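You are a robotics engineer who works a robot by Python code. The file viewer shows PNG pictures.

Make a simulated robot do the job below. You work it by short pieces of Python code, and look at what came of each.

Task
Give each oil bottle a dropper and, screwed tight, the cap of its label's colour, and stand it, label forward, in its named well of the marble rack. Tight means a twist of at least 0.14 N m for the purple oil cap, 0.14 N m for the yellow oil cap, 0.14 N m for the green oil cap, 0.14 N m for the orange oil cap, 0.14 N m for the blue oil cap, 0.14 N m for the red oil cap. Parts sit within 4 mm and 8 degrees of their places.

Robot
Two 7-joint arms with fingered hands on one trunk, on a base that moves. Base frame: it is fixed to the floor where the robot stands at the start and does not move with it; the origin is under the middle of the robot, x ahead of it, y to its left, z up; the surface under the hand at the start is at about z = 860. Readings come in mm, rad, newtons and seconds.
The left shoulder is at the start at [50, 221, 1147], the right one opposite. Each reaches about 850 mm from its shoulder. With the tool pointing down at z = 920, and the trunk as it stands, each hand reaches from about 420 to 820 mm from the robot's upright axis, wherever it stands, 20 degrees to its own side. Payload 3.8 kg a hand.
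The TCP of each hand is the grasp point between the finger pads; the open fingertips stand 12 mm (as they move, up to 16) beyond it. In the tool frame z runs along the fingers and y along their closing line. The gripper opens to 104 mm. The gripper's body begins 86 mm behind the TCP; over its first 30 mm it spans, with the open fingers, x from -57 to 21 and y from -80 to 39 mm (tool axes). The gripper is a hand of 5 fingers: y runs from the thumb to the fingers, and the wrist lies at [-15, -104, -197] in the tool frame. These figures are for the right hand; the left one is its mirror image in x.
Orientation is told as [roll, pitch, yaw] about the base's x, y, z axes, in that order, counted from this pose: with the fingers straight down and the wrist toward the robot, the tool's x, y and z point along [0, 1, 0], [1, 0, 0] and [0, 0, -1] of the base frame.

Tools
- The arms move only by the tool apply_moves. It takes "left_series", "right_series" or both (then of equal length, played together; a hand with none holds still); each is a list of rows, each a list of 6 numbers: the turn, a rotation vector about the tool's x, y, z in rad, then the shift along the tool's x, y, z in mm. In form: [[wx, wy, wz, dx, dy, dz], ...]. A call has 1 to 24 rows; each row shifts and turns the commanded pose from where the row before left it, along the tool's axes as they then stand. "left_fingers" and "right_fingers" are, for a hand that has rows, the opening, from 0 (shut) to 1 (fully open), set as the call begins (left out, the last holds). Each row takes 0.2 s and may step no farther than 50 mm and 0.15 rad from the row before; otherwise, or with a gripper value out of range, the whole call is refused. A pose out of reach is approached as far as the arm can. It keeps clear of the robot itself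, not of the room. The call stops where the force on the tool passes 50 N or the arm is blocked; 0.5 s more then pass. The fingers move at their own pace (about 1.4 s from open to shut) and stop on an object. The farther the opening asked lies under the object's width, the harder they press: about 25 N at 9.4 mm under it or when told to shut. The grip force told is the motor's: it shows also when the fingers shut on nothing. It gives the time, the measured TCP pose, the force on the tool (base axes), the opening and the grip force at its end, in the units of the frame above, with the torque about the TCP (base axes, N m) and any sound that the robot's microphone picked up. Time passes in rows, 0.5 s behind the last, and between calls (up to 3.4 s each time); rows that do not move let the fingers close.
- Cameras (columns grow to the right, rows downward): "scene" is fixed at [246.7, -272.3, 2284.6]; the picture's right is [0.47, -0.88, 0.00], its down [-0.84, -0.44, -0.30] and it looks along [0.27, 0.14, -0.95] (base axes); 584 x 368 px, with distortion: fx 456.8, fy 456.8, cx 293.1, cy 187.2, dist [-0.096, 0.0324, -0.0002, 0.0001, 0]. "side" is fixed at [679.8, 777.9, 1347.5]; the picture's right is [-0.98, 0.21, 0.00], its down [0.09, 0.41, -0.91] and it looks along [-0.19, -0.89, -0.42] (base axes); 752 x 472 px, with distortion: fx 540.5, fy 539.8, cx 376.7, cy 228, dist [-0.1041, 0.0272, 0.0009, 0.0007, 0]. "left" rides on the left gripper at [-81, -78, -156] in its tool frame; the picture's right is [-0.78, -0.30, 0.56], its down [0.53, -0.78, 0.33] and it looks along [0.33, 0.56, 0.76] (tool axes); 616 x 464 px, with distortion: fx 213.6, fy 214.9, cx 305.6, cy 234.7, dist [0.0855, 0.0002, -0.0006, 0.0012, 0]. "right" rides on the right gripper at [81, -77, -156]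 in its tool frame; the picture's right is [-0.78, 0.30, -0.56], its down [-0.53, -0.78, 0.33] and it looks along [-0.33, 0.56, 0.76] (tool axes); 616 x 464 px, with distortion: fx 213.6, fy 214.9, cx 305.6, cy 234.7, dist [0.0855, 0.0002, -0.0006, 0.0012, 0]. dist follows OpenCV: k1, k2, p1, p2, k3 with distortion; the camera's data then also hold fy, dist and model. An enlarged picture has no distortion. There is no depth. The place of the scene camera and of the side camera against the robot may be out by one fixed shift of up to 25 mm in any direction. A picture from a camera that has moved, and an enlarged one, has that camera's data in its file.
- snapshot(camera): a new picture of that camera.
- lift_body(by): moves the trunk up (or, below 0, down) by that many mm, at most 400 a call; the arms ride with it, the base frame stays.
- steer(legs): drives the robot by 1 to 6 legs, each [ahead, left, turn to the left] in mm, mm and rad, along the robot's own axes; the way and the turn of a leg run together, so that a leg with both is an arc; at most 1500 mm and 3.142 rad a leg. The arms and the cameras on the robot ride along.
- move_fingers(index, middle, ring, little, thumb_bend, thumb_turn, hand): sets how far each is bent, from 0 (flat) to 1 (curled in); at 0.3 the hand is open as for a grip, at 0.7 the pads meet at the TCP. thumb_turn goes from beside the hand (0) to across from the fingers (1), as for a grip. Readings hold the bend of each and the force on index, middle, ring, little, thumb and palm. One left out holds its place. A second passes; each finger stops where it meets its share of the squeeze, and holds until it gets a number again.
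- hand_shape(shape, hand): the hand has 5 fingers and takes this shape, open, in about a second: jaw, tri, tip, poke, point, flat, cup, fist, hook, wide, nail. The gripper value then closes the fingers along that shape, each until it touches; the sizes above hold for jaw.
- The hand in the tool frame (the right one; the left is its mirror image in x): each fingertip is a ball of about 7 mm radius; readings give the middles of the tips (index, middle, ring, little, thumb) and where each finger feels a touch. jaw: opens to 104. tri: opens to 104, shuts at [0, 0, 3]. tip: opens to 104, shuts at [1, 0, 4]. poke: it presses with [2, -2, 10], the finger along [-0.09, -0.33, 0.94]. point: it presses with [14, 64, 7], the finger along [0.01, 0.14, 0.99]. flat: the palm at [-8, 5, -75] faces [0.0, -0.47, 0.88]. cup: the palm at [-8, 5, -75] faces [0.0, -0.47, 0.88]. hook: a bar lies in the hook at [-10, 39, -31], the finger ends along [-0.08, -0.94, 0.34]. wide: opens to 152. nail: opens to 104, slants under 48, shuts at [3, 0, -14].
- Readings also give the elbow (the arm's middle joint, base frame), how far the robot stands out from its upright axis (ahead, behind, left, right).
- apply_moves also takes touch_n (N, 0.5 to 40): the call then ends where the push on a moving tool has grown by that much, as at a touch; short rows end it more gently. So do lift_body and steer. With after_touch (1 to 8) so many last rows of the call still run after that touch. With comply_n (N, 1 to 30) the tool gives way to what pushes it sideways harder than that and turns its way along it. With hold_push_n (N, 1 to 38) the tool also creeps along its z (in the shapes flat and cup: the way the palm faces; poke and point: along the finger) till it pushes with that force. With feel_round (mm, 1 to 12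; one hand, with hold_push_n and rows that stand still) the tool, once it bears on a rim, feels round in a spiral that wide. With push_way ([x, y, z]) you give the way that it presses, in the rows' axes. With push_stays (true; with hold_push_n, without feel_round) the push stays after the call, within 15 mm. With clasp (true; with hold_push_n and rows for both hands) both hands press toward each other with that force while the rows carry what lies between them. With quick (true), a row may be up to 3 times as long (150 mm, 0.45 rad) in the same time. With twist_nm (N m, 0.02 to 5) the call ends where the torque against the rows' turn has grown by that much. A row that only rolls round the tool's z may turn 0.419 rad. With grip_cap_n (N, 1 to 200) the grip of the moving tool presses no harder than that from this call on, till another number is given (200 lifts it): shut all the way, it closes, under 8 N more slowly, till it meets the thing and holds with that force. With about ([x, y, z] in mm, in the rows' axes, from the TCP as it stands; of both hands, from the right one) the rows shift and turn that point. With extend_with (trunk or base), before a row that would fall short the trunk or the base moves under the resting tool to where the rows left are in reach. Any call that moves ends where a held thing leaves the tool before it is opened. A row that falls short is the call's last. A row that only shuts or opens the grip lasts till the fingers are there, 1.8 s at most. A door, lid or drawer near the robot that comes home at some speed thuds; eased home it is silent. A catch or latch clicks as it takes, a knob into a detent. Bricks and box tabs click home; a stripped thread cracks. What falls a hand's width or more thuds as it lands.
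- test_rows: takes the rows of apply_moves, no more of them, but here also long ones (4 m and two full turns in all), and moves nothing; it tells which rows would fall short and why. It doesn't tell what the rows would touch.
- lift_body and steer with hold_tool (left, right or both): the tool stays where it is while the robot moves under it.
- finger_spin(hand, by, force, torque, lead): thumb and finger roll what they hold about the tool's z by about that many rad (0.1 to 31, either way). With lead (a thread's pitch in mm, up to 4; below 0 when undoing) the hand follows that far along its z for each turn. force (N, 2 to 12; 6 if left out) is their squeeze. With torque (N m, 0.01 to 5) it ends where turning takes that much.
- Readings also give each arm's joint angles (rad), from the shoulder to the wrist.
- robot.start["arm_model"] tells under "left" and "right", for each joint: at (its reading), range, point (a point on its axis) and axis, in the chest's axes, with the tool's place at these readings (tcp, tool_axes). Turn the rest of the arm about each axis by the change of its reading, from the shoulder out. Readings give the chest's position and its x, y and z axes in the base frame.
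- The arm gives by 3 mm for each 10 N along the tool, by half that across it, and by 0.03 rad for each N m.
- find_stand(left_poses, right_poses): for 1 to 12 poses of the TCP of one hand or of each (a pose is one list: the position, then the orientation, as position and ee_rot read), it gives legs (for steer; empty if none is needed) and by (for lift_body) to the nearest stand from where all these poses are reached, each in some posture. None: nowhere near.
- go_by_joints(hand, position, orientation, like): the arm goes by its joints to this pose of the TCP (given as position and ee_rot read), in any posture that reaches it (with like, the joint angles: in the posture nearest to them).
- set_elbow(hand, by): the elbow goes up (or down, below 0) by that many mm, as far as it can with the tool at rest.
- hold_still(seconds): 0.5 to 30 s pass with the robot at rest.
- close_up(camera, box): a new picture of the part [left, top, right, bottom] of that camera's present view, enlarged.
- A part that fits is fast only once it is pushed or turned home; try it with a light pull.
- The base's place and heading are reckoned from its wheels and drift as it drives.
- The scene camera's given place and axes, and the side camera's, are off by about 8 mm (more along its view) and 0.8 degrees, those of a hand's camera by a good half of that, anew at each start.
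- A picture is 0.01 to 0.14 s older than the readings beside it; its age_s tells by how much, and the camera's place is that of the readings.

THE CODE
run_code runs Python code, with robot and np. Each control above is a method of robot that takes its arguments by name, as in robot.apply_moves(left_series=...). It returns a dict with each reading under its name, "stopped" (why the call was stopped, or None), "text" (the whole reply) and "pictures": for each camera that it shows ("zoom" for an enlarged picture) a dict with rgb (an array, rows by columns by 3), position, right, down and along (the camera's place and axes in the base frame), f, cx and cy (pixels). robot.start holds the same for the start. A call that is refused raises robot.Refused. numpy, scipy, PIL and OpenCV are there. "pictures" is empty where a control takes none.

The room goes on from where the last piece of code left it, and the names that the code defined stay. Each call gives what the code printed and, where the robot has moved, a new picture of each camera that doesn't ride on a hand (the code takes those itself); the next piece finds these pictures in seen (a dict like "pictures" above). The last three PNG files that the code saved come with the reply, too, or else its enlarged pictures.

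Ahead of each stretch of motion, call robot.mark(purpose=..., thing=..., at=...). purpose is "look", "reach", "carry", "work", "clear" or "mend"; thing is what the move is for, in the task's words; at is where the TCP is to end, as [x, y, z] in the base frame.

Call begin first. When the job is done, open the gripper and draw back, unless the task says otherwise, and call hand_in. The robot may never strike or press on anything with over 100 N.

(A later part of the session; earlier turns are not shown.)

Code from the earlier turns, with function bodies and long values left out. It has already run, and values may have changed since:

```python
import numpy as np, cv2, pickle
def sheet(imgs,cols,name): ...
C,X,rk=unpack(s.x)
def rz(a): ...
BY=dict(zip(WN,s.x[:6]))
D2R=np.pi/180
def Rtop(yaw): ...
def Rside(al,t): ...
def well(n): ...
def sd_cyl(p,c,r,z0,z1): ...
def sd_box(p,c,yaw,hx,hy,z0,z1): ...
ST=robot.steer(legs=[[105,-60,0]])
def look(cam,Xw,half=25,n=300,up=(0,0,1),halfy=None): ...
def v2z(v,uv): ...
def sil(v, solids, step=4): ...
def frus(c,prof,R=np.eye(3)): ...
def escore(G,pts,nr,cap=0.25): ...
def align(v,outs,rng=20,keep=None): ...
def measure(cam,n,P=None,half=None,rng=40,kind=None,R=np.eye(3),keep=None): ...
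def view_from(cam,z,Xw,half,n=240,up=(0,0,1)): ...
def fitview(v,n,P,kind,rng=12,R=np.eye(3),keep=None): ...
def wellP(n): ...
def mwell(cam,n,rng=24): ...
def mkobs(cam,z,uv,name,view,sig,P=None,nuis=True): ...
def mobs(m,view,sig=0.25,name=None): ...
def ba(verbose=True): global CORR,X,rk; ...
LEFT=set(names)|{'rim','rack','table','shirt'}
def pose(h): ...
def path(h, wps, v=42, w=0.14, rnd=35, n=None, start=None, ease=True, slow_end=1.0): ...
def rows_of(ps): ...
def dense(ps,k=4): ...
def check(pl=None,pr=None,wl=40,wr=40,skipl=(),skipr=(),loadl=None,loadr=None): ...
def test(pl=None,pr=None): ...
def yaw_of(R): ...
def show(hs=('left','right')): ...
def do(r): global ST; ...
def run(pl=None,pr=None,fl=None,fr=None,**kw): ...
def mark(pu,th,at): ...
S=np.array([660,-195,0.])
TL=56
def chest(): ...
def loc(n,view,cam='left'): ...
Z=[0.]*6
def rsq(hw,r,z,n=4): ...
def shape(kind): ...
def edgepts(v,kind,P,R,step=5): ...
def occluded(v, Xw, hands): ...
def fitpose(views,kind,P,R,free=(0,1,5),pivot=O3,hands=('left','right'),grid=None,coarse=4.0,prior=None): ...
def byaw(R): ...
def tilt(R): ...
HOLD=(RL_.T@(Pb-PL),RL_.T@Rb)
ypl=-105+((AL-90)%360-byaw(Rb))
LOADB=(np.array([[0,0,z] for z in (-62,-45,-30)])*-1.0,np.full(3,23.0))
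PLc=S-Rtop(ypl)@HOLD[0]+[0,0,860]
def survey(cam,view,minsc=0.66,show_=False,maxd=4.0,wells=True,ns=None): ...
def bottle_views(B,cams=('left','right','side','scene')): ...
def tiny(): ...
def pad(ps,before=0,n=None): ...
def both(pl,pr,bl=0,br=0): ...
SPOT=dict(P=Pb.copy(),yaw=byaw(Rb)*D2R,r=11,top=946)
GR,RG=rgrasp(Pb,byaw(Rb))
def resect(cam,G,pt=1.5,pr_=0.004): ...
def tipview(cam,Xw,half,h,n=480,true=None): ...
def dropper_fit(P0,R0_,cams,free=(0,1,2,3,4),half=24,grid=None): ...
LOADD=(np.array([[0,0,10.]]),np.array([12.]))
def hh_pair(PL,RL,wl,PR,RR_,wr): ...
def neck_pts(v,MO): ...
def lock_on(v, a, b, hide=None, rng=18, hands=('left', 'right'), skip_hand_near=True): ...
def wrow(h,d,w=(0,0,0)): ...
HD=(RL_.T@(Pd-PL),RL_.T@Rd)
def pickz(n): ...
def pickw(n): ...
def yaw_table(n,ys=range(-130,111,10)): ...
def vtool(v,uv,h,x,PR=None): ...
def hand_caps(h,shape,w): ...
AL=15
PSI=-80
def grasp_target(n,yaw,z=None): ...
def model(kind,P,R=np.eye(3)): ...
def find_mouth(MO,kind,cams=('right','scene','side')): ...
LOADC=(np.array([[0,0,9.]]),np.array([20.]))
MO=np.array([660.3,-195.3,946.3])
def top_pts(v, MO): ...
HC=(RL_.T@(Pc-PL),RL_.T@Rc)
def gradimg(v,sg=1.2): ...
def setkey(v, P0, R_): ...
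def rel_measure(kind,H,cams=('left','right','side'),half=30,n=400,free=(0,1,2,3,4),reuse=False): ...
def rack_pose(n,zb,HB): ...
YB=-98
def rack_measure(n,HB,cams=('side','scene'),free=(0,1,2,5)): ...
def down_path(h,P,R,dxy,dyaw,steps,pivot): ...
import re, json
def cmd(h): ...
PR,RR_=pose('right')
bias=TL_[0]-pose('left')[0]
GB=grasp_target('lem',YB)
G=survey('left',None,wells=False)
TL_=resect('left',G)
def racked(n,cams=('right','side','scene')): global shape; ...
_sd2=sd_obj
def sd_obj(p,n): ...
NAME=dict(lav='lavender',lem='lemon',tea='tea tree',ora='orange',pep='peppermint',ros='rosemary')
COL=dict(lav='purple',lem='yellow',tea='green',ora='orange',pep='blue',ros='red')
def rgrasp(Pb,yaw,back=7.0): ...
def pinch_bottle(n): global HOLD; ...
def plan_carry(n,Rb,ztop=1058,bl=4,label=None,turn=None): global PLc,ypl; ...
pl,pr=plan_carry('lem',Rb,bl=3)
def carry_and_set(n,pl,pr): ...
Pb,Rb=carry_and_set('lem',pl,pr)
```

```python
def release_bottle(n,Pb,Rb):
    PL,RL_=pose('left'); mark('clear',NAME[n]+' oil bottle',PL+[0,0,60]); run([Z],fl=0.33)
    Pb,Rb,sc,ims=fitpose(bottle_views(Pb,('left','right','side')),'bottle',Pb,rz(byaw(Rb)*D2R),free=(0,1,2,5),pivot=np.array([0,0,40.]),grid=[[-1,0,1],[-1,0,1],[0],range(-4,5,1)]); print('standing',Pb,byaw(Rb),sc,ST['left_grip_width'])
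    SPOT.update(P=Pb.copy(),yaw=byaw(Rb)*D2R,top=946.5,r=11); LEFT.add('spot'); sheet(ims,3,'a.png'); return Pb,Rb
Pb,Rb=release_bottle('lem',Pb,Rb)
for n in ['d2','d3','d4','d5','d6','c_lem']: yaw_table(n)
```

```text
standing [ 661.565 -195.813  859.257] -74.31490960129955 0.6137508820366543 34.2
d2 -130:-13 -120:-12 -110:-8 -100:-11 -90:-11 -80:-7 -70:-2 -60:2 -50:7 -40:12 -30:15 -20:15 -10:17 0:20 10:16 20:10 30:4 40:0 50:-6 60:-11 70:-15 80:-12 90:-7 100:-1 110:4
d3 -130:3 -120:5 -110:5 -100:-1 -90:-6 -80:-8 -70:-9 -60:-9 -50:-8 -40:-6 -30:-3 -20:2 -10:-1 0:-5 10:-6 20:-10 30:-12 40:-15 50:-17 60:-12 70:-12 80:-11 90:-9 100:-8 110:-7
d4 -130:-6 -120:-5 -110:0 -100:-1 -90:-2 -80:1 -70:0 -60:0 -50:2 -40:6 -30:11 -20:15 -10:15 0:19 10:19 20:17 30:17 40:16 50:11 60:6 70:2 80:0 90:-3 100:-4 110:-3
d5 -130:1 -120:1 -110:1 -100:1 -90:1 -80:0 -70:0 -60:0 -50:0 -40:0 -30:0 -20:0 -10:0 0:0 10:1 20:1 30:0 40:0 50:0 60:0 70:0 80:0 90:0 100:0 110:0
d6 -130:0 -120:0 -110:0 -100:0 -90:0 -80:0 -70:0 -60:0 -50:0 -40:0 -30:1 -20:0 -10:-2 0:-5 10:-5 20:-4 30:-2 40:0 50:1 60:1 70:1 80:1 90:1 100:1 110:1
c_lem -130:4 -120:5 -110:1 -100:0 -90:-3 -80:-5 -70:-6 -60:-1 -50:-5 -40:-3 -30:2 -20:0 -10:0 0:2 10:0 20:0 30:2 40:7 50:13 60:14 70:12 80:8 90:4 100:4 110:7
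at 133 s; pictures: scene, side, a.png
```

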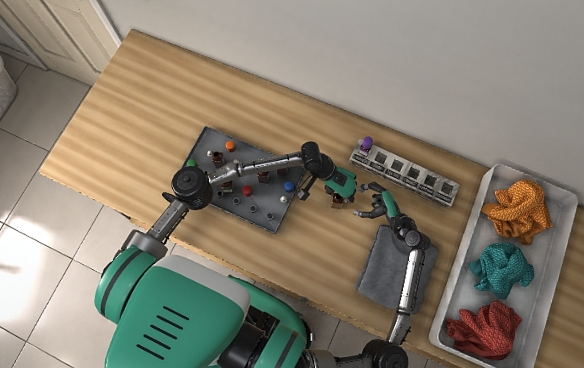

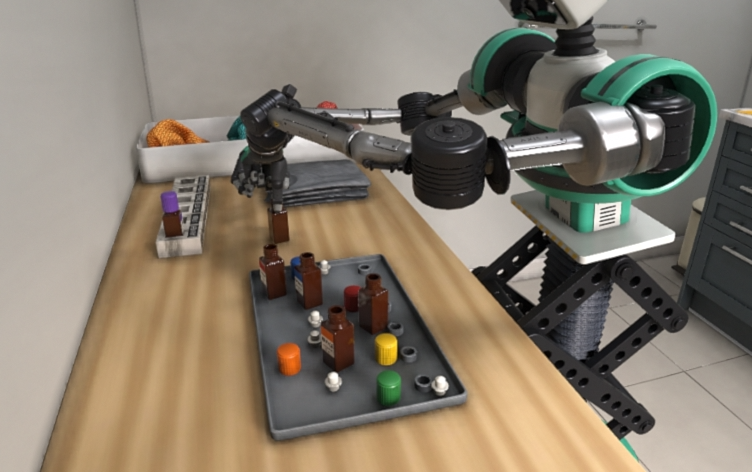

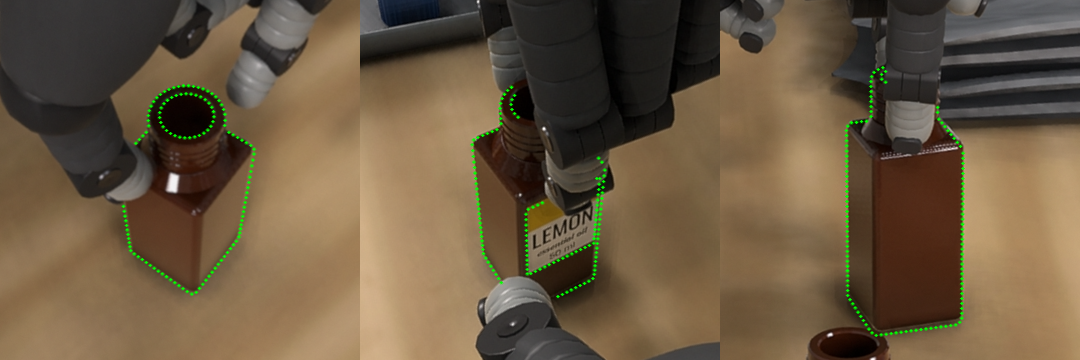

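```python
def goto_dropper(n,dn,yaw,Pb,Rb,zt=1003,hover=916):
    global GR,RG
    GR,RG=rgrasp(Pb,byaw(Rb)); GR=GR+RG[:,1]*1.0
    PL,RL_=cmd('left'); D=grasp_target(dn,yaw); y0=yaw_of(RL_)
    pl=path('left',[(np.r_[PL[:2],zt+8],Rtop(y0+np.clip((yaw-y0)*0.05,-4,4))),(np.r_[D[:2],zt],Rtop(yaw)),(np.r_[D[:2],hover],Rtop(yaw))],v=46,w=0.148,rnd=42,start=(PL,RL_))
    pr=path('right',[(GR,RG)],v=16,start=cmd('right'))
    pl,pr=both(pl,pr,0,3); pl.append(pl[-1]); pr.append(pr[-1])
    c=check(pl,pr,wl=34,wr=57); c2=check(pl,pr,wl=34,wr=57,skipl=['spot']); tt=test(pl,pr).split('\n')[0]; print(c,c2,tt)
    assert c['hands'][0]>8 and c['right'][0]>5 and c2['left'][0]>6 and 'every row' in tt
    mark('reach','dropper (left hand) and %s oil bottle (right hand)'%NAME[n],D)
    run(pl,pr); show()
    Pb2,Rb2,sc,ims=fitpose(bottle_views(Pb,('right',)),'bottle',np.r_[Pb[:2],860.3],Rb,free=(0,1,5),pivot=np.array([0,0,40.])); PR,RR_=pose('right'); print('bottle in right tool',RR_.T@(Pb2+[0,0,52]-PR),byaw(Rb2)+90-yaw_of(RR_))
    sheet([tipview('scene',PR,55,'right',360),tipview('side',PR,55,'right',360),look('left',X[dn],50,360)['rgb']],3,'a.png')
def descend(n,yaw,fl=None,close_right=False,v=11,z=None):
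    G=survey('left',None,wells=False); TL_=resect('left',G); bias=TL_[0]-pose('left')[0]
    T=grasp_target(n,yaw,z)-bias
    pl=path('left',[(T+[0,0,16],Rtop(yaw)),(T,Rtop(yaw))],v=v,start=cmd('left')); pl.append(pl[-1])
    c=check(pl,wl=pickw(n),wr=27,skipl=[n,'rim']); print(c); assert c['left'][0]>2
    if close_right: run(pl,[Z]*(len(pl)-1),fl=fl,fr=0.0,grip_cap_n=20)
    else: run(pl,fl=fl)
    show(); return offset(n)
def offset(n):
    G=survey('left',None,wells=False); TL_=resect('left',G); e=TL_[1].T@(np.r_[X[n][:2],pickz(n)]-TL_[0])+[0.2,1.0,0]; print('still to go (tool axes)',e.round(1)); return e
goto_dropper('lem','d4',-20,Pb,Rb)
```

```text
{'left': (3.4, 'spot', 0.5), 'right': (10.2, 'spot', 10.0), 'hands': (14.4, 0.0), 'rows': 14} {'left': (19.8, 'tea', 13.0), 'right': (10.2, 'spot', 10.0), 'hands': (14.4, 0.0), 'rows': 14} every row is in reach
left off aim [ 0.6  0.6 -2.2] [0.13 0.01 0.06]
right off aim [ 0.9 -0.7 -1.8] [-0.17 -0.11  0.13]
  > left joints allow a turn about the tool's z of: [3.316, -2.443]
  > right joints allow a turn about the tool's z of: [2.443, -1.396]
left [626.  111.2 913.8] rpy [  0.1   0.1 -19.9] F [0.3, 0.1, -0.9] T [0.01, 0.01, 0.01] w 34.4 ff [0.0, 0.0, 0.0, 0.1, 0.0, 0.0] 
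    q [ 1.58  1.09 -1.54  2.03  1.07 -1.    0.72] el [314.7, 406.6, 1132.4] tips [[0.0, 23.7, 3.9], [0.1, -24.6, 3.4]]
right [ 665.3 -203.   910.7] rpy [55.8 -0.1 15.8] F [-0.2, -0.5, 0.8] T [-0.01, 0.01, -0.01] w 57.3 ff [0.0, 0.0, 0.0, 0.0, 0.0, 0.1] 
    q [ 0.78  0.86 -0.66  1.52  1.9  -0.9   0.15] el [297.6, -491.1, 1003.1] tips [[8.8, 36.2, 4.1], [-8.4, 35.6, 3.5], [-0.2, -37.6, 2.4]]
bottle in right tool [ 5.925 -2.557  5.869] 0.7478944726219883
at 136 s; pictures: scene, side, a.png
```

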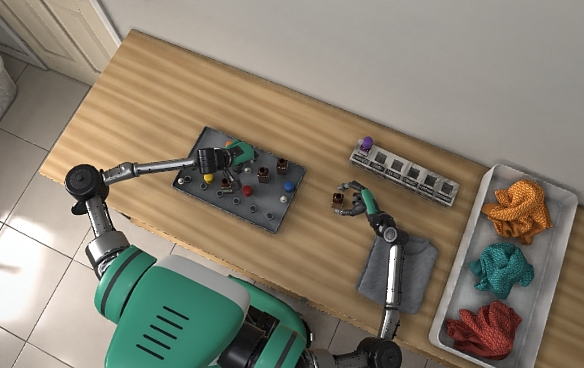

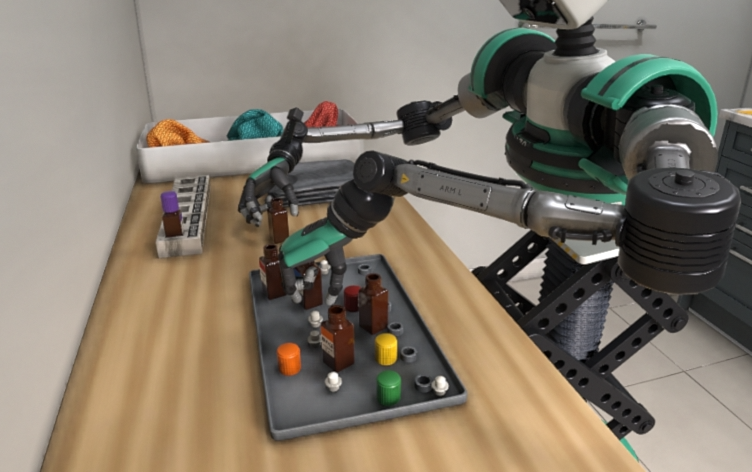

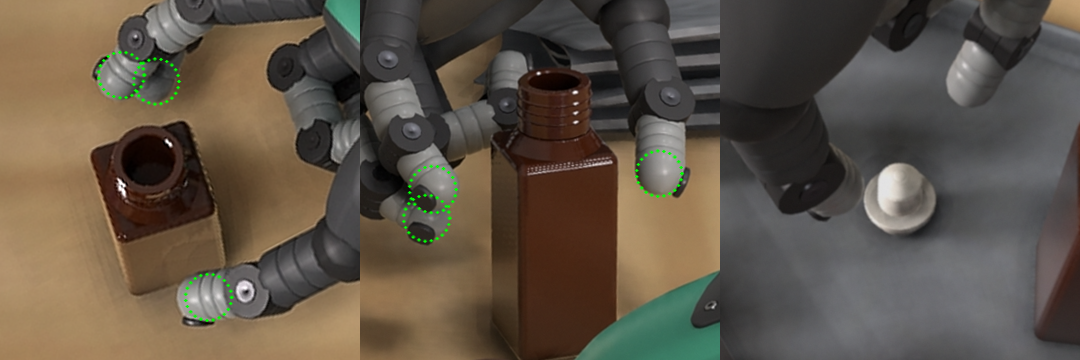

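```python
e=descend('d4',-20,fl=0.27,close_right=True)
sheet([tipview('left',X['d4'],30,'left',400),tipview('side',X['d4'],30,'left',400),tipview('scene',pose('right')[0],55,'right',400)],3,'a.png')
```

```text
left [('ora', [1.5, 1.7]), ('tea', [1.0, 1.1]), ('pep', [1.5, 0.8]), ('ros', [1.9, 0.6]), ('c_ros', [1.1, 0.8]), ('c_pep', [1.7, 0.5]), ('d4', [1.5, 1.0]), ('d6', [1.4, 0.5]), ('r4', [1.2, 0.9]), ('r5', [1.3, 0.8]), ('r6', [1.4, 0.6])] left out ['d2', 'r3']
true tool - read: [-1.11 -0.85 -0.63] [-0.04  0.11 -0.05] rms 0.09
{'left': (15.8, 'table', 5.0), 'hands': (264.9, 5.0), 'rows': 6}
left off aim [-0.2 -1.2 -1.1] [-0.05  0.02  0.06]
  > left joints allow a turn about the tool's z of: [3.316, -2.443]
  > right joints allow a turn about the tool's z of: [2.443, -1.396]
left [626.3 110.3 886.8] rpy [ -0.1   0.  -19.9] F [0.3, 0.3, 0.0] T [0.05, 0.03, -0.01] w 29.2 ff [0.0, 0.0, 0.0, 0.0, 0.1, 0.0] 
    q [ 1.53  1.08 -1.56  2.01  1.01 -0.96  0.74] el [311.1, 405.0, 1120.5] tips [[-1.1, 20.6, 4.4], [0.1, -21.8, 2.9]]
right [ 665.1 -202.8  910.7] rpy [55.8  0.1 15.8] F [0.0, -0.1, -0.1] T [-0.01, -0.02, -0.03] w 25.3 ff [6.3, 6.2, 0.0, 0.1, 12.5, 0.1] 
    q [ 0.78  0.86 -0.66  1.52  1.9  -0.9   0.15] el [297.6, -491.1, 1003.1] tips [[9.1, 16.2, 4.4], [-8.9, 18.0, 5.0], [-0.3, -24.0, 2.8]]
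left [('pep', [-0.9, 0.8]), ('ros', [-1.0, 0.9]), ('c_ros', [-0.4, 0.5]), ('c_pep', [-0.4, 0.8]), ('d4', [-0.6, 0.4]), ('d6', [-0.4, 0.9]), ('r4', [-0.2, 0.4]), ('r5', [-0.1, 0.8])] left out ['tea', 'd2']
true tool - read: [ 0.22 -0.6   0.58] [ 0.07  0.05 -0.01] rms 0.07
still to go (tool axes) [ 0.7 -1.4  0.1]
at 137 s; pictures: scene, side, a.png
```

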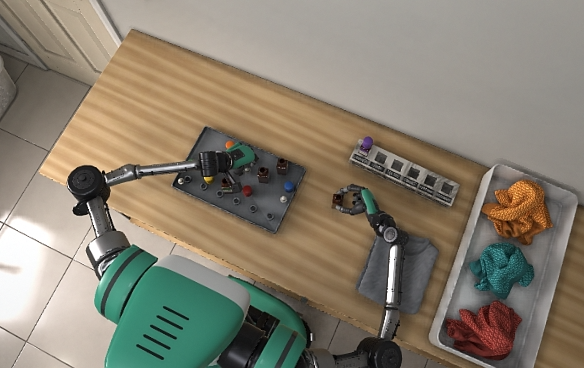

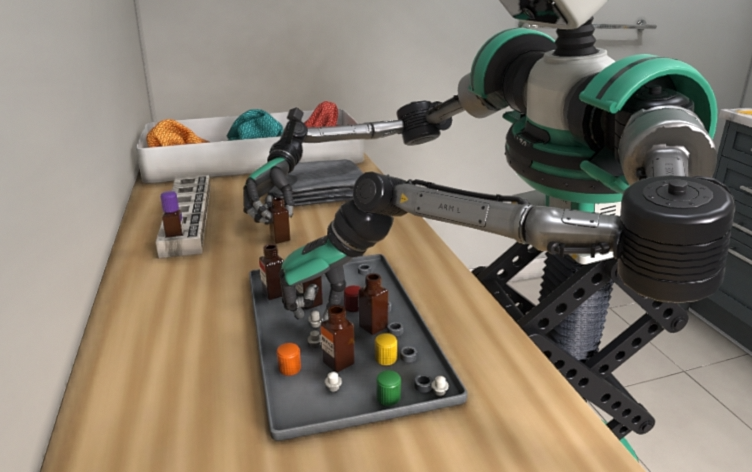

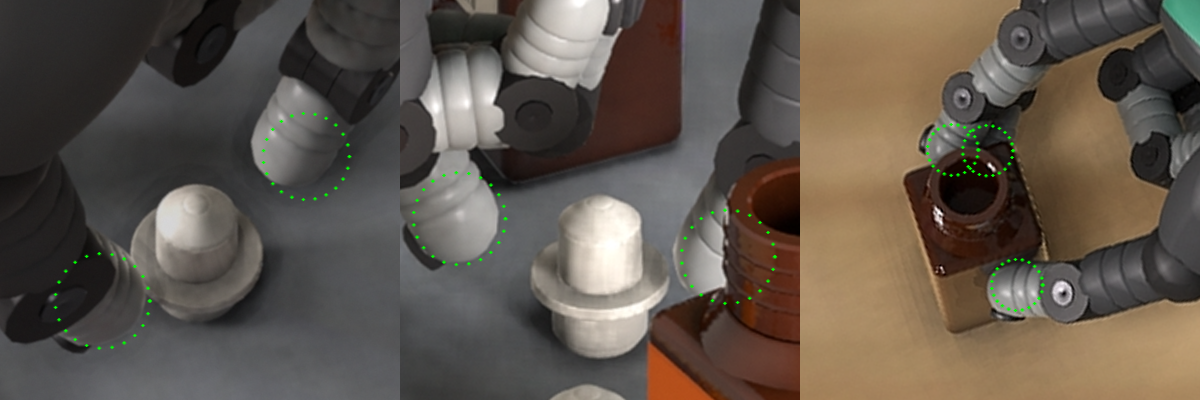

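```python
def pinch_dropper(dn,e):
    global HD
    if np.abs(e).max()>1.0: run([[0,0,0]+[float(x) for x in e*0.9],Z]); offset(dn)
    run([Z],fl=0.0,grip_cap_n=7); show(); LEFT.discard(dn)
    P0=X[dn]-[0,0,24]; V=[look(c,P0+[0,0,12],24,360) for c in ('left','side')]
    Pd,Rd,sc,ims=fitpose(V[:1],'dropper',P0,np.eye(3),free=(0,1),pivot=np.array([0,0,15.])); print(Pd-P0,sc)
    PL,RL_=pose('left'); HD=(RL_.T@(Pd-PL),RL_.T@Rd); print(HD[0]); return ims+[V[1]['rgb']]
def locate_spot(kind='b'):
    global MO
    PR,RR_=pose('right'); M0_=np.r_[SPOT['P'][:2],946.5]
    ms=find_mouth(M0_,kind); good=[m for m in ms if m['sc']>0.6]
    sc_=[m for m in good if m['cam']=='scene'] or good
    MO=np.r_[sc_[0]['P'][:2],946.5]; SPOT.update(P=MO.copy()); print('mouth',MO); return [m['im'] for m in ms]
ims=pinch_dropper('d4',e); ims+=locate_spot(); sheet(ims,5,'a.png')
def plan_over(H,clear_,w,load,zt=1015):
    PL,RL_=cmd('left'); y0=yaw_of(RL_); T=MO+[0,0,clear_]-Rtop(PSI)@H[0]; d=PL[:2]-T[:2]; d/=np.linalg.norm(d); dy=np.clip((PSI-y0)*0.04,-3,3)
    pl=path('left',[(np.r_[PL[:2],zt],Rtop(y0+dy)),(np.r_[T[:2]+d*18,max(zt,T[2]+42)],Rtop(PSI-dy)),(T,Rtop(PSI))],v=46,w=0.148,rnd=48,start=(PL,RL_)); pl.append(pl[-1])
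    print(check(pl,wl=w,wr=26,loadl=load,skipl=['rim','spot']),test(pl).split('\n')[0]); return pl,T
pl,T=plan_over(HD,6,8,LOADD)
```

```text
left [('tea', [-1.3, -0.3]), ('pep', [-1.7, 0.1]), ('ros', [-1.6, -0.0]), ('c_ros', [-1.2, -0.0]), ('c_pep', [-1.2, 0.1]), ('d4', [-1.4, -0.1]), ('d6', [-1.2, 0.0]), ('r4', [-1.3, -0.1]), ('r5', [-1.2, 0.0])] left out ['d2']
true tool - read: [1.21 0.05 0.25] [ 0.03  0.04 -0.  ] rms 0.09
still to go (tool axes) [-1.8 -0.1  0.7]
  > left joints allow a turn about the tool's z of: [3.316, -2.443]
left [625.  112.3 887.6] rpy [ -0.1   0.  -19.9] F [-0.5, -0.1, 0.5] T [-0.02, -0.01, 0.02] w 7.9 ff [6.5, 0.0, 0.0, 0.0, 6.3, 0.0] 
    q [ 1.53  1.09 -1.56  2.01  1.01 -0.96  0.74] el [315.3, 405.2, 1123.2] tips [[-0.4, 8.3, 3.7], [-0.1, -13.4, 3.8]]
right [ 665.1 -202.9  910.5] rpy [55.8 -0.1 15.8] F [0.0, 0.2, -0.4] T [0.02, -0.07, -0.02] w 23.3 ff [9.9, 9.9, 0.0, 0.0, 19.7, 0.0] 
    q [ 0.78  0.86 -0.66  1.52  1.9  -0.9   0.15] el [297.6, -491.1, 1003.1] tips [[9.1, 16.2, 4.4], [-9.0, 18.5, 4.2], [0.9, -23.6, 2.8]]
[-2.294 -0.345  0.   ] 0.6489234904425166
[-2.499 -2.076 21.137]
[('right', np.float64(0.8), array([ 659.5, -196.9,  946.5])), ('scene', np.float64(0.72), array([ 660.4, -195.9,  946.5])), ('side', np.float64(0.67), array([ 660.2, -195.8,  946.5]))]
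mouth [ 660.366 -195.927  946.5  ]
{'left': (15.9, 'table', 0.0), 'left load': (24.7, 'd3', 0.0), 'hands': (28.7, 13.0), 'rows': 14} every row is in reach
at 140 s; pictures: scene, side, a.png
```

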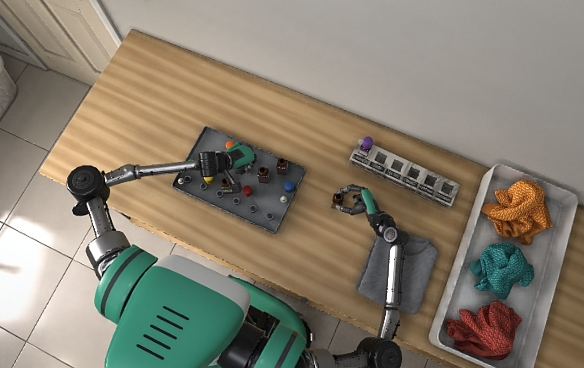

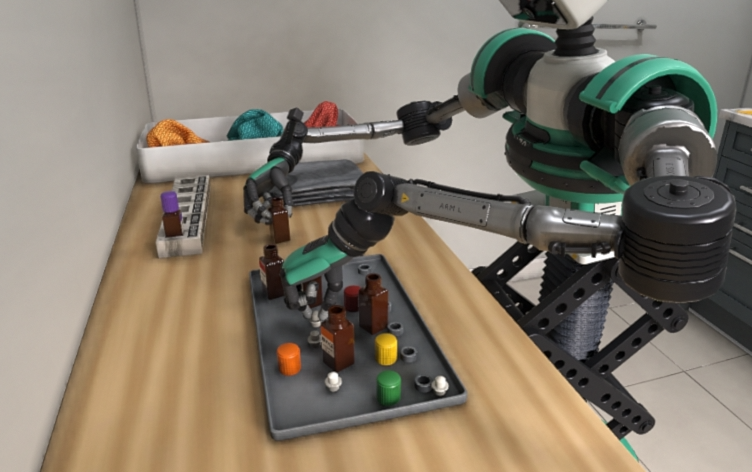

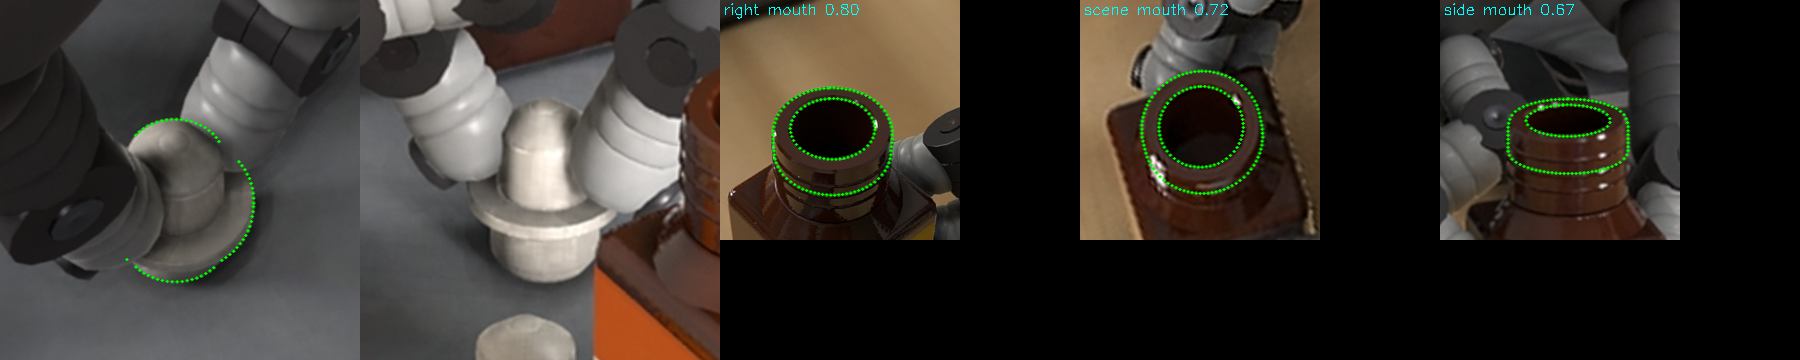

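```python
mark('carry','dropper',T-[0,0,15]); run(pl); show(['left'])
V,Pd,Rd,ims=rel_measure('dropper',HD,half=24,n=440); sheet(ims,3,'a.png')
```

```text
left off aim [-1.3  1.   2.4] [-0.51  0.26 -0.22]
  > left joints allow a turn about the tool's z of: [0.524, -2.094]
left [ 661.9 -196.5  976. ] rpy [ -0.3  -0.5 -80.2] F [0.0, -0.3, 0.6] T [0.02, 0.0, 0.02] w 7.6 ff [6.5, 0.1, 0.1, 0.1, 6.4, 0.1] 
    q [ 1.64  0.1  -1.38  1.07  1.71 -1.12 -0.49] el [447.5, 162.6, 1133.5] tips [[-2.0, 8.4, 3.8], [-1.0, -12.7, 3.0]]
left [ 0.9 -0.1]; right [-0.2  1.2]; side [ 0.1 -0.2]; 
 dropper foot - mouth [-0.9  1.8  7.8] tilt [ 1.9 -1.5] sc 0.71 vs read [ 0.5  0.9 -0.6]
at 143 s; pictures: scene, side, a.png
```

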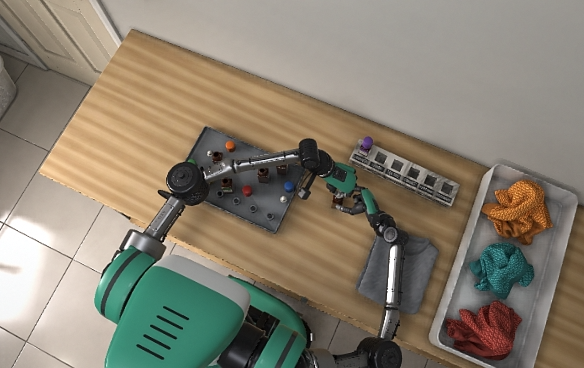

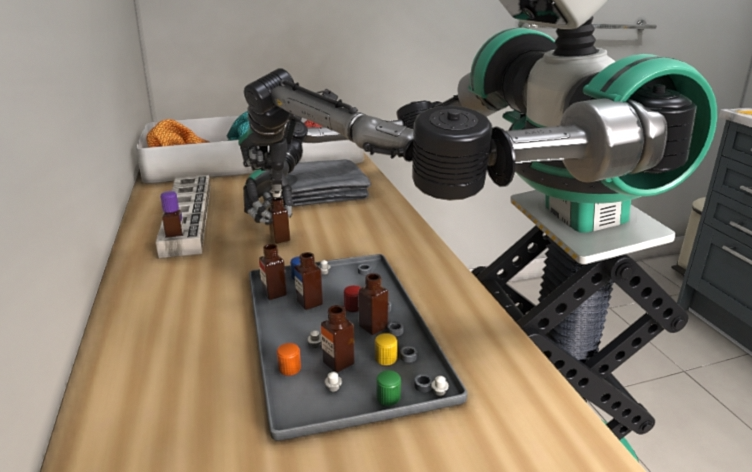

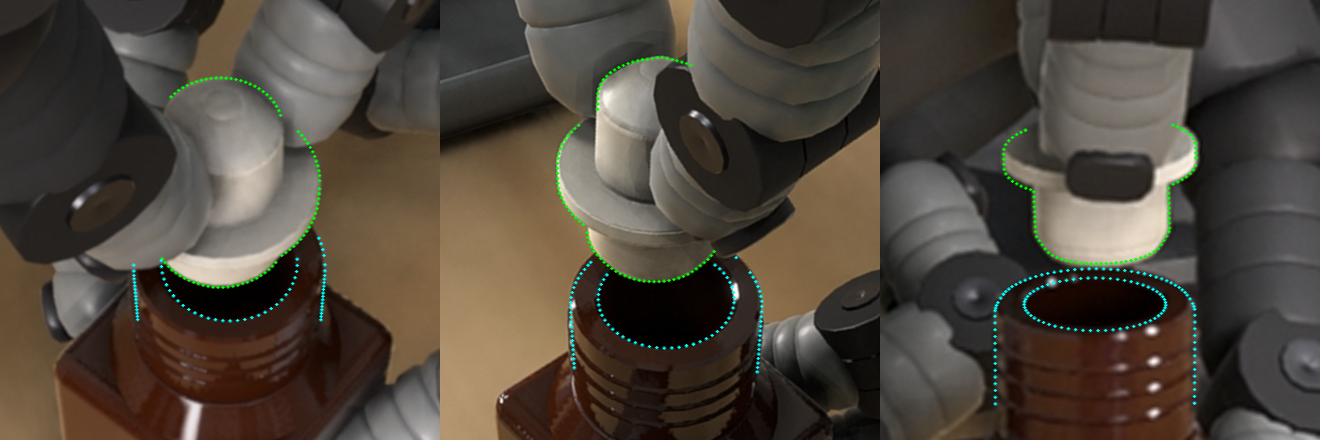

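```python
def nudge(kind,Pf,Rf,to,gain=1.0,half=24):
    PL,RL_=pose('left'); H=(RL_.T@(Pf-PL),RL_.T@Rf); e=Pf-MO; c=cmd('left')[0]-PL; dz=to-e[2]
    d=np.r_[-e[:2]*gain,dz]-0.5*c*(abs(dz)>3); print('cmd - read',c.round(1),'step',d.round(1))
    n=max(1,int(abs(dz)/5)+1); run([wrow('left',d/n)]*n+[Z]); print('moved',(pose('left')[0]-PL).round(1),'F',ST['left_force'])
    V,P1,R1,ims=rel_measure(kind,H,half=half,n=440); sheet(ims,3,'a.png'); return P1,R1
Pd,Rd=nudge('dropper',Pd,Rd,2.0)
```

```text
cmd - read [ 0.4 -0.5 -1.3] step [ 0.7 -1.5 -5.2]
moved [ 1.3 -1.2 -5.6] F [0.6, -0.2, 0.1]
left [ 0.1 -1. ]; right [ 0.2 -1.2]; side [ 0.2 -0.5]; 
 dropper foot - mouth [0.4 0.3 1.7] tilt [ 1.3 -1.3] sc 0.53 vs read [-0.1 -0.3 -0.5]
at 144 s; pictures: scene, side, a.png
```

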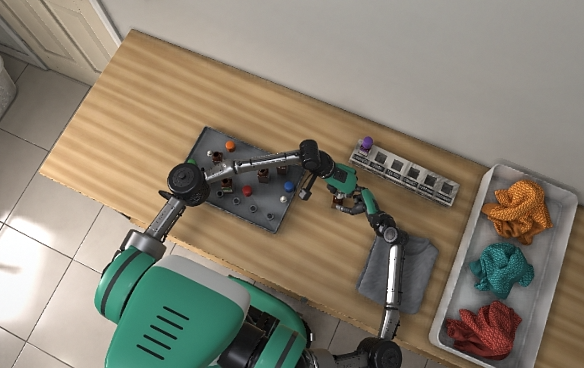

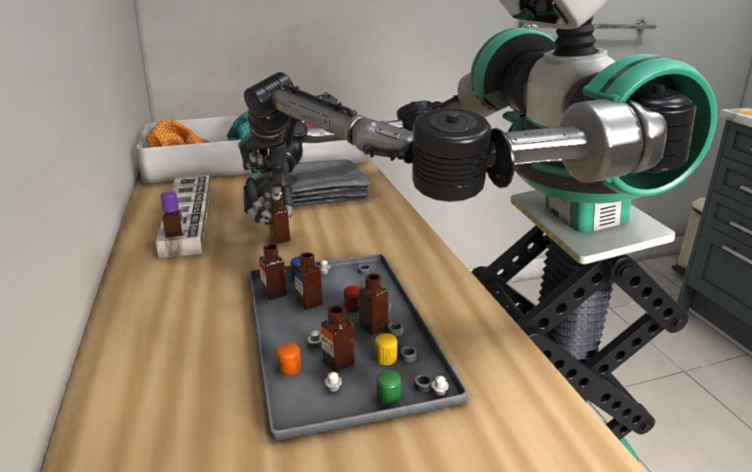

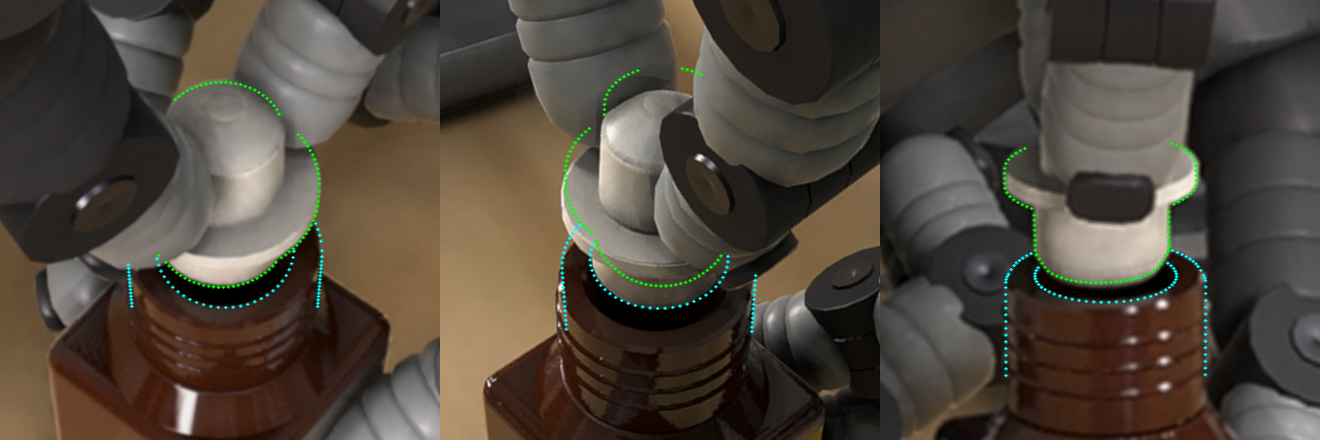

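```python
def nudge(kind,Pf,Rf,to,gain=1.0,half=24):
    PL,RL_=pose('left'); H=(RL_.T@(Pf-PL),RL_.T@Rf); e=Pf-MO; c=cmd('left')[0]-PL; dz=to-e[2]
    d=np.r_[-e[:2]*gain,dz]-0.5*c*(abs(dz)>3); print('cmd - read',c.round(1),'step',d.round(1))
    n=max(1,int(abs(dz)/5)+1); run([wrow('left',d/n)]*n+[Z]); print('moved',(pose('left')[0]-PL).round(1),'F',ST['left_force'])
    V,P1,R1,ims=rel_measure(kind,H,half=half,n=440,reuse=True); sheet(ims,3,'a.png'); return P1,R1
def press_dropper(Pd):
    PL,RL_=pose('left'); e=Pd-MO; mark('work','dropper',PL-[0,0,e[2]+9])
    run([wrow('left',[-e[0]*0.7,-e[1]*0.7,-1.5])]+[[0,0,0,0,0,2.0]]*8,touch_n=4,grip_cap_n=12); show(); print('moved',pose('left')[0]-PL,'expected',-(e[2]+9.1))
    sheet([look(c,MO+[0,0,3],22,400)['rgb'] for c in ('left','right','side')],3,'a.png'); return 'snap' in ST['text']
ok=press_dropper(Pd); print(ok)
```

```text
STOPPED: stopped in row 8 (left hand): the force on the tool changed by as much as was asked; the commanded pose now lies on the row's line, as far along as the tool got
  > left joints allow a turn about the tool's z of: [0.524, -2.094]
  > heard: snap
  > stopped in row 8 (left hand): the force on the tool changed by as much as was asked; the commanded pose now lies on the row's line, as far along as the tool got
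left [ 662.9 -198.6  960. ] rpy [ -0.3  -0.4 -80.1] F [-0.7, 0.8, 0.2] T [0.02, 0.0, -0.03] w 8.0 ff [10.6, 0.0, 0.0, 0.1, 11.6, 0.1] 
    q [ 1.61  0.09 -1.38  1.06  1.7  -1.09 -0.5 ] el [447.4, 158.1, 1125.2] tips [[-0.9, 9.1, 3.8], [-1.0, -12.7, 3.0]]
right [ 665.2 -203.5  910.9] rpy [55.8 -0.1 15.8] F [1.8, -1.1, -0.1] T [-0.01, 0.05, -0.03] w 22.8 ff [9.7, 10.2, 0.0, 0.0, 19.5, 0.0] 
    q [ 0.78  0.86 -0.66  1.52  1.9  -0.9   0.15] el [297.6, -491.1, 1003.1] tips [[8.2, 17.7, 4.6], [-8.1, 18.5, 4.1], [0.5, -23.9, 2.9]]
moved [ -0.3  -0.9 -10.4] expected -10.816083072440028
True
at 146 s; pictures: scene, side, a.png
```

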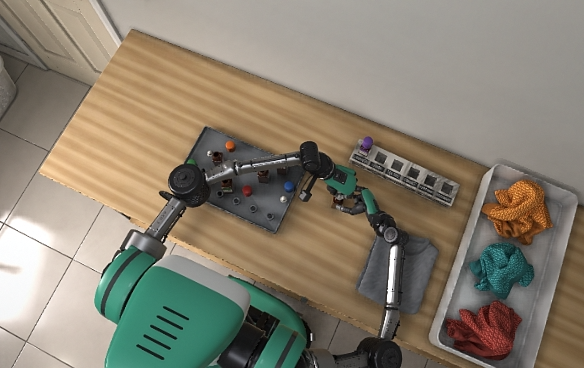

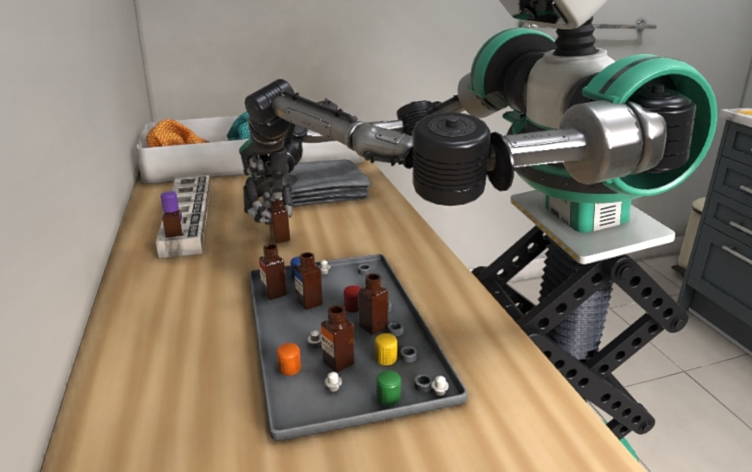

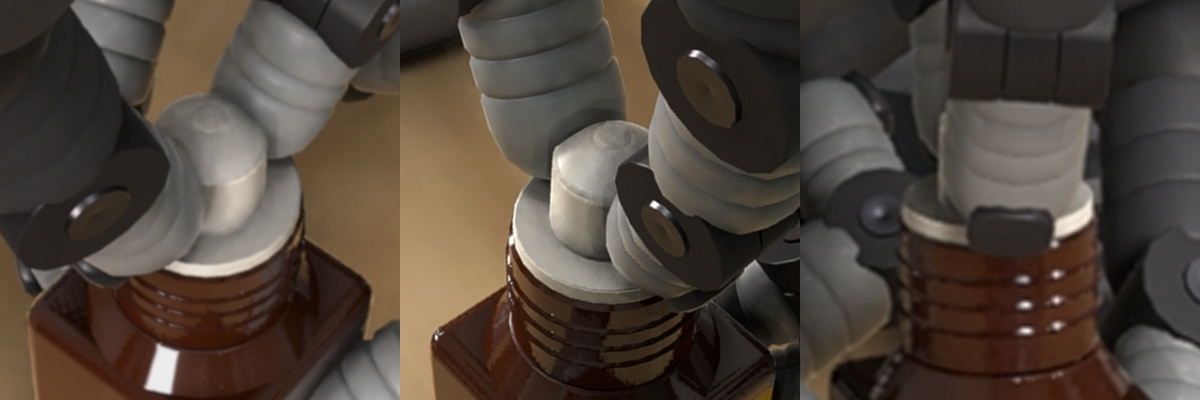

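```python
def pull_and_release():
    PL,RL_=pose('left'); run([[0,0,0,0,0,-0.8]]*5,touch_n=2.0); print('pull:',ST['stopped'],pose('left')[0]-PL,ST['left_force'])
    held=ST['stopped'] is not None and pose('left')[0][2]-PL[2]<2.6; assert held
    mark('clear','dropper',PL+[0,0,50]); run([Z],fl=0.22); SPOT.update(top=961.5)
def goto_cap(cn,yaw,zt=1005,hover=922,go=True):
    PL,RL_=cmd('left'); D=grasp_target(cn,yaw); y0=yaw_of(RL_)
    pl=path('left',[(np.r_[PL[:2],zt+12],Rtop(y0+np.clip((yaw-y0)*0.05,-3,3))),(np.r_[D[:2],zt],Rtop(yaw-np.clip((yaw-y0)*0.05,-2,2))),(np.r_[D[:2],hover],Rtop(yaw))],v=46,w=0.148,rnd=42,start=(PL,RL_)); pl.append(pl[-1])
    c=check(pl,wl=42,wr=26,skipl=['spot']); tt=test(pl).split('\n')[0]; print(c,tt)
    assert c['hands'][0]>5 and c['left'][0]>4 and 'every row' in tt and c['rows']<=24
    mark('reach',COL[cn[2:]]+' oil cap',D); run(pl,fl=0.41); show(['left'])
pull_and_release(); goto_cap('c_lem',57)
G=survey('left','left6',wells=False,show_=True); ba()
```

```text
pull: stopped in row 3 (left hand): the force on the tool changed by as much as was asked; the commanded pose now lies on the row's line, as far along as the tool got [0.4 0.1 0.5] [-0.8, 0.0, -1.1]
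{'left': (17.6, 'c_lem', 21.0), 'hands': (18.9, 0.0), 'rows': 22} every row is in reach
left off aim [ 0.4 -0.8  1.3] [ 0.19 -0.12  0.07]
  > left joints allow a turn about the tool's z of: [4.887, -1.047]
left [541.5 207.2 923.3] rpy [ 0.  -0.2 57.1] F [-0.4, -0.5, 0.1] T [0.03, 0.0, 0.02] w 39.6 ff [0.0, 0.1, 0.0, 0.1, 0.0, 0.1] 
    q [ 1.71  1.12 -1.68  2.26  0.95 -1.83  2.08] el [307.1, 413.1, 1152.9] tips [[-0.2, 28.5, 4.2], [0.2, -29.1, 3.6]]
left [('ora', [-0.8, 1.4]), ('tea', [-0.7, 1.5]), ('c_ora', [-0.6, 1.4]), ('c_lem', [-0.5, 1.4]), ('c_ros', [-0.6, 1.5]), ('d3', [-0.6, 1.3]), ('r4', [-0.5, 1.6])] left out ['d2', 'r3']
rms 0.64 worst [('scene', None, 'Wlem', 1.6), ('left', 'left1', 'd5', 1.6), ('scene', None, 'w_pep_FL', 1.6), ('side', 'prepoint', None, 1.5), ('scene', None, 'w_lav_BR', 1.4)]
scene [-0.004 -0.803  0.107] [ 6.381 -4.394  7.758] sd [2.5 3.  1.4]
side [-0.379  0.159 -0.082] [1.829 8.645 9.736] sd [0.8 0.8 1. ]
left [ 0.368 -0.014  0.11 ] [0.183 0.785 2.717] sd [0.4 0.3 0.5]
right [-0.241 -0.203 -0.255] [-2.35   0.386  8.583] sd [0.5 0.5 0.6]
z [951.121 897.568 890.407 875.682] [0.502 0.526 0.532 0.549] off [ 2.144 -1.131 -0.   ] rack [ 856.812 -198.765    0.018  893.92   860.621   57.988   34.266   47.479   31.443   32.538]
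right1 [-0.2  0.6  0.8] [ 0.19 -0.03 -0.65]
right2 [ 2.2 -2.7 -2.7] [-0.27 -0.16  0.12]
right3 [-0.4  3.5  2.6] [ 0.18 -0.02 -0.18]
right4 [-0.5 -0.5 -0.1] [-0.07  0.07  0.06]
at 153 s; pictures: scene, side, s.png
```

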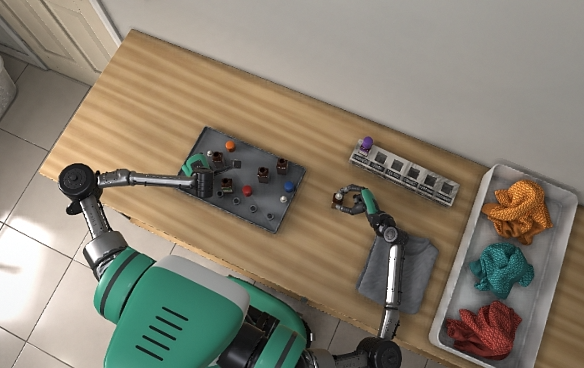

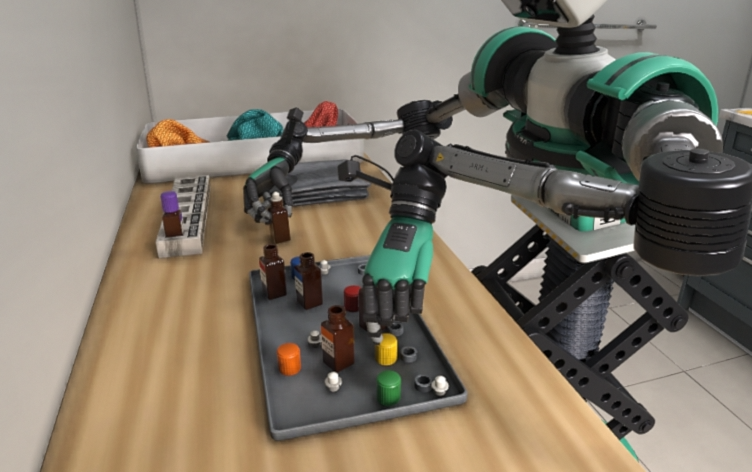

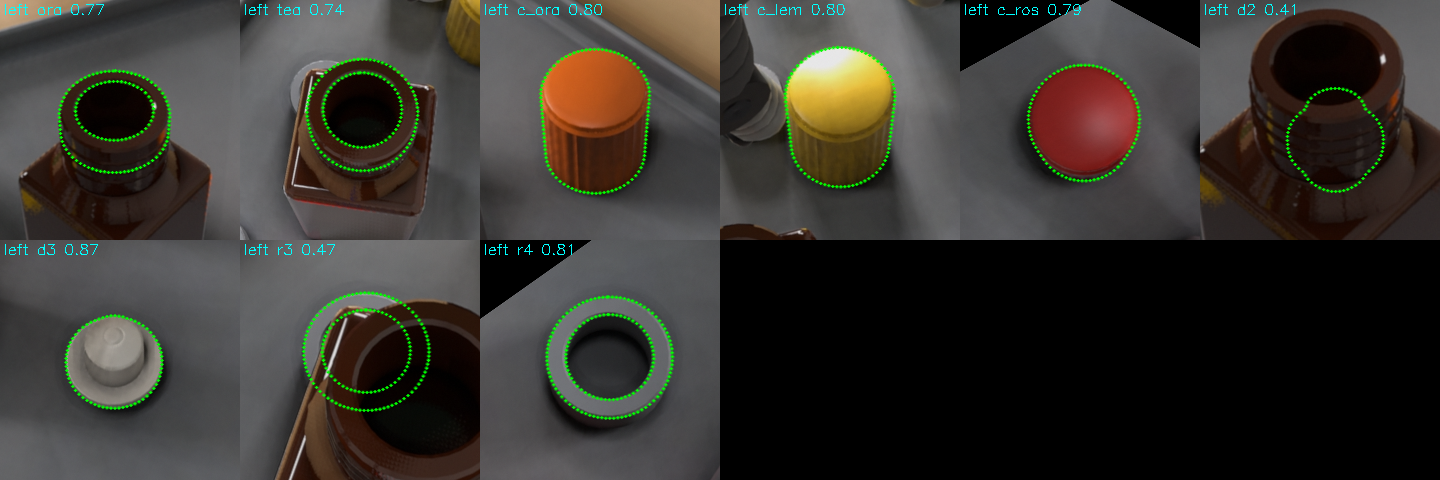

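```python
def descend(n,yaw,fl=None,close_right=False,v=11,z=None):
    G=survey('left',None,wells=False); TL_=resect('left',G); bias=(TL_[0]-pose('left')[0])*0.5
    T=grasp_target(n,yaw,z)-bias
    pl=path('left',[(T+[0,0,16],Rtop(yaw)),(T,Rtop(yaw))],v=v,start=cmd('left')); pl.append(pl[-1])
    c=check(pl,wl=pickw(n),wr=27,skipl=[n,'rim']); print(c); assert c['left'][0]>2
    if close_right: run(pl,[Z]*(len(pl)-1),fl=fl,fr=0.0,grip_cap_n=20)
    else: run(pl,fl=fl)
    show(['left']+['right']*close_right); return offset(n)
def pinch_cap(cn,e):
    global HC
    if np.abs(e).max()>2.2: run([[0,0,0]+[float(x) for x in e*0.7],Z]); offset(cn)
    run([Z],fl=0.0,grip_cap_n=10); show(['left']); LEFT.discard(cn)
    C0=X[cn]-[0,0,31]; V=[look(c,C0+[0,0,15],34,300) for c in ('left','side')]; setkey(V[0],C0,np.eye(3))
    Pc,Rc,sc,ims=fitpose(V[:1],'cap',C0,np.eye(3),free=(0,1),pivot=np.array([0,0,20.]),grid=[[-2,0,2],[-2,0,2]]); print(Pc-C0,sc)
    PL,RL_=pose('left'); HC=(RL_.T@(Pc-PL),RL_.T@Rc); print(HC[0]); return ims+[V[1]['rgb']]
e=descend('c_lem',57); ims=pinch_cap('c_lem',e); ims+=locate_spot('t'); sheet(ims,5,'a.png')
PSI=-74
pl,T=plan_over(HC,18.5,24,LOADC,zt=1012)
```

```text
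left [('ora', [-0.4, 0.7]), ('tea', [-0.2, 0.9]), ('c_ora', [-0.4, 0.7]), ('c_lem', [-0.2, 0.8]), ('c_ros', [-0.3, 0.8]), ('d3', [-0.3, 0.7]), ('r4', [-0.2, 0.9])] left out ['d2', 'r3']
true tool - read: [ 0.27 -0.85  0.19] [0.03 0.03 0.02] rms 0.07
{'left': (14.8, 'r2', 6.0), 'hands': (302.2, 6.0), 'rows': 7}
left off aim [ 0.1  0.1 -0. ] [ 0.13 -0.01 -0.11]
  > left joints allow a turn about the tool's z of: [4.887, -1.047]
left [540.8 208.9 890.9] rpy [ 0.1 -0.1 56.9] F [0.0, -0.9, -0.7] T [0.03, 0.01, 0.04] w 39.6 ff [0.0, 0.0, 0.0, 0.0, 0.1, 0.0] 
    q [ 1.65  1.12 -1.72  2.24  0.88 -1.78  2.11] el [309.1, 408.2, 1139.1] tips [[-0.2, 28.5, 4.2], [0.2, -29.1, 3.6]]
left [('ora', [-0.7, -1.5]), ('tea', [-0.5, -1.4]), ('c_ora', [-0.8, -1.5]), ('c_lem', [-0.7, -1.4]), ('c_ros', [-0.7, -1.4]), ('d3', [-0.7, -1.5]), ('r4', [-0.7, -1.4])] left out ['d2', 'r3']
true tool - read: [0.64 1.38 0.06] [-0.   -0.04  0.01] rms 0.05
still to go (tool axes) [-0.3 -1.9 -0.1]
  > left joints allow a turn about the tool's z of: [4.887, -1.047]
left [540.7 209.  891. ] rpy [ 0.1 -0.1 56.9] F [0.9, 0.2, 0.3] T [0.0, 0.02, 0.01] w 21.6 ff [9.2, 0.1, 0.0, 0.0, 9.1, 0.0] 
    q [ 1.65  1.12 -1.72  2.24  0.88 -1.78  2.11] el [309.1, 408.2, 1139.1] tips [[0.0, 16.6, 4.3], [-0.7, -20.7, 3.1]]
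[-0.646 -0.918  0.   ] 0.5923697301200627
[-0.452 -2.642 24.426]
[('right', np.float64(0.84), array([ 659.2, -197.3,  946.5])), ('scene', np.float64(0.88), array([ 660.2, -196.1,  946.5])), ('side', np.float64(0.89), array([ 660.3, -197. ,  946.5]))]
mouth [ 660.242 -196.135  946.5  ]
{'left': (12.1, 'r2', 0.0), 'left load': (0.7, 'r2', 0.0), 'hands': (34.1, 21.0), 'rows': 22} every row is in reach
at 156 s; pictures: scene, side, a.png
```

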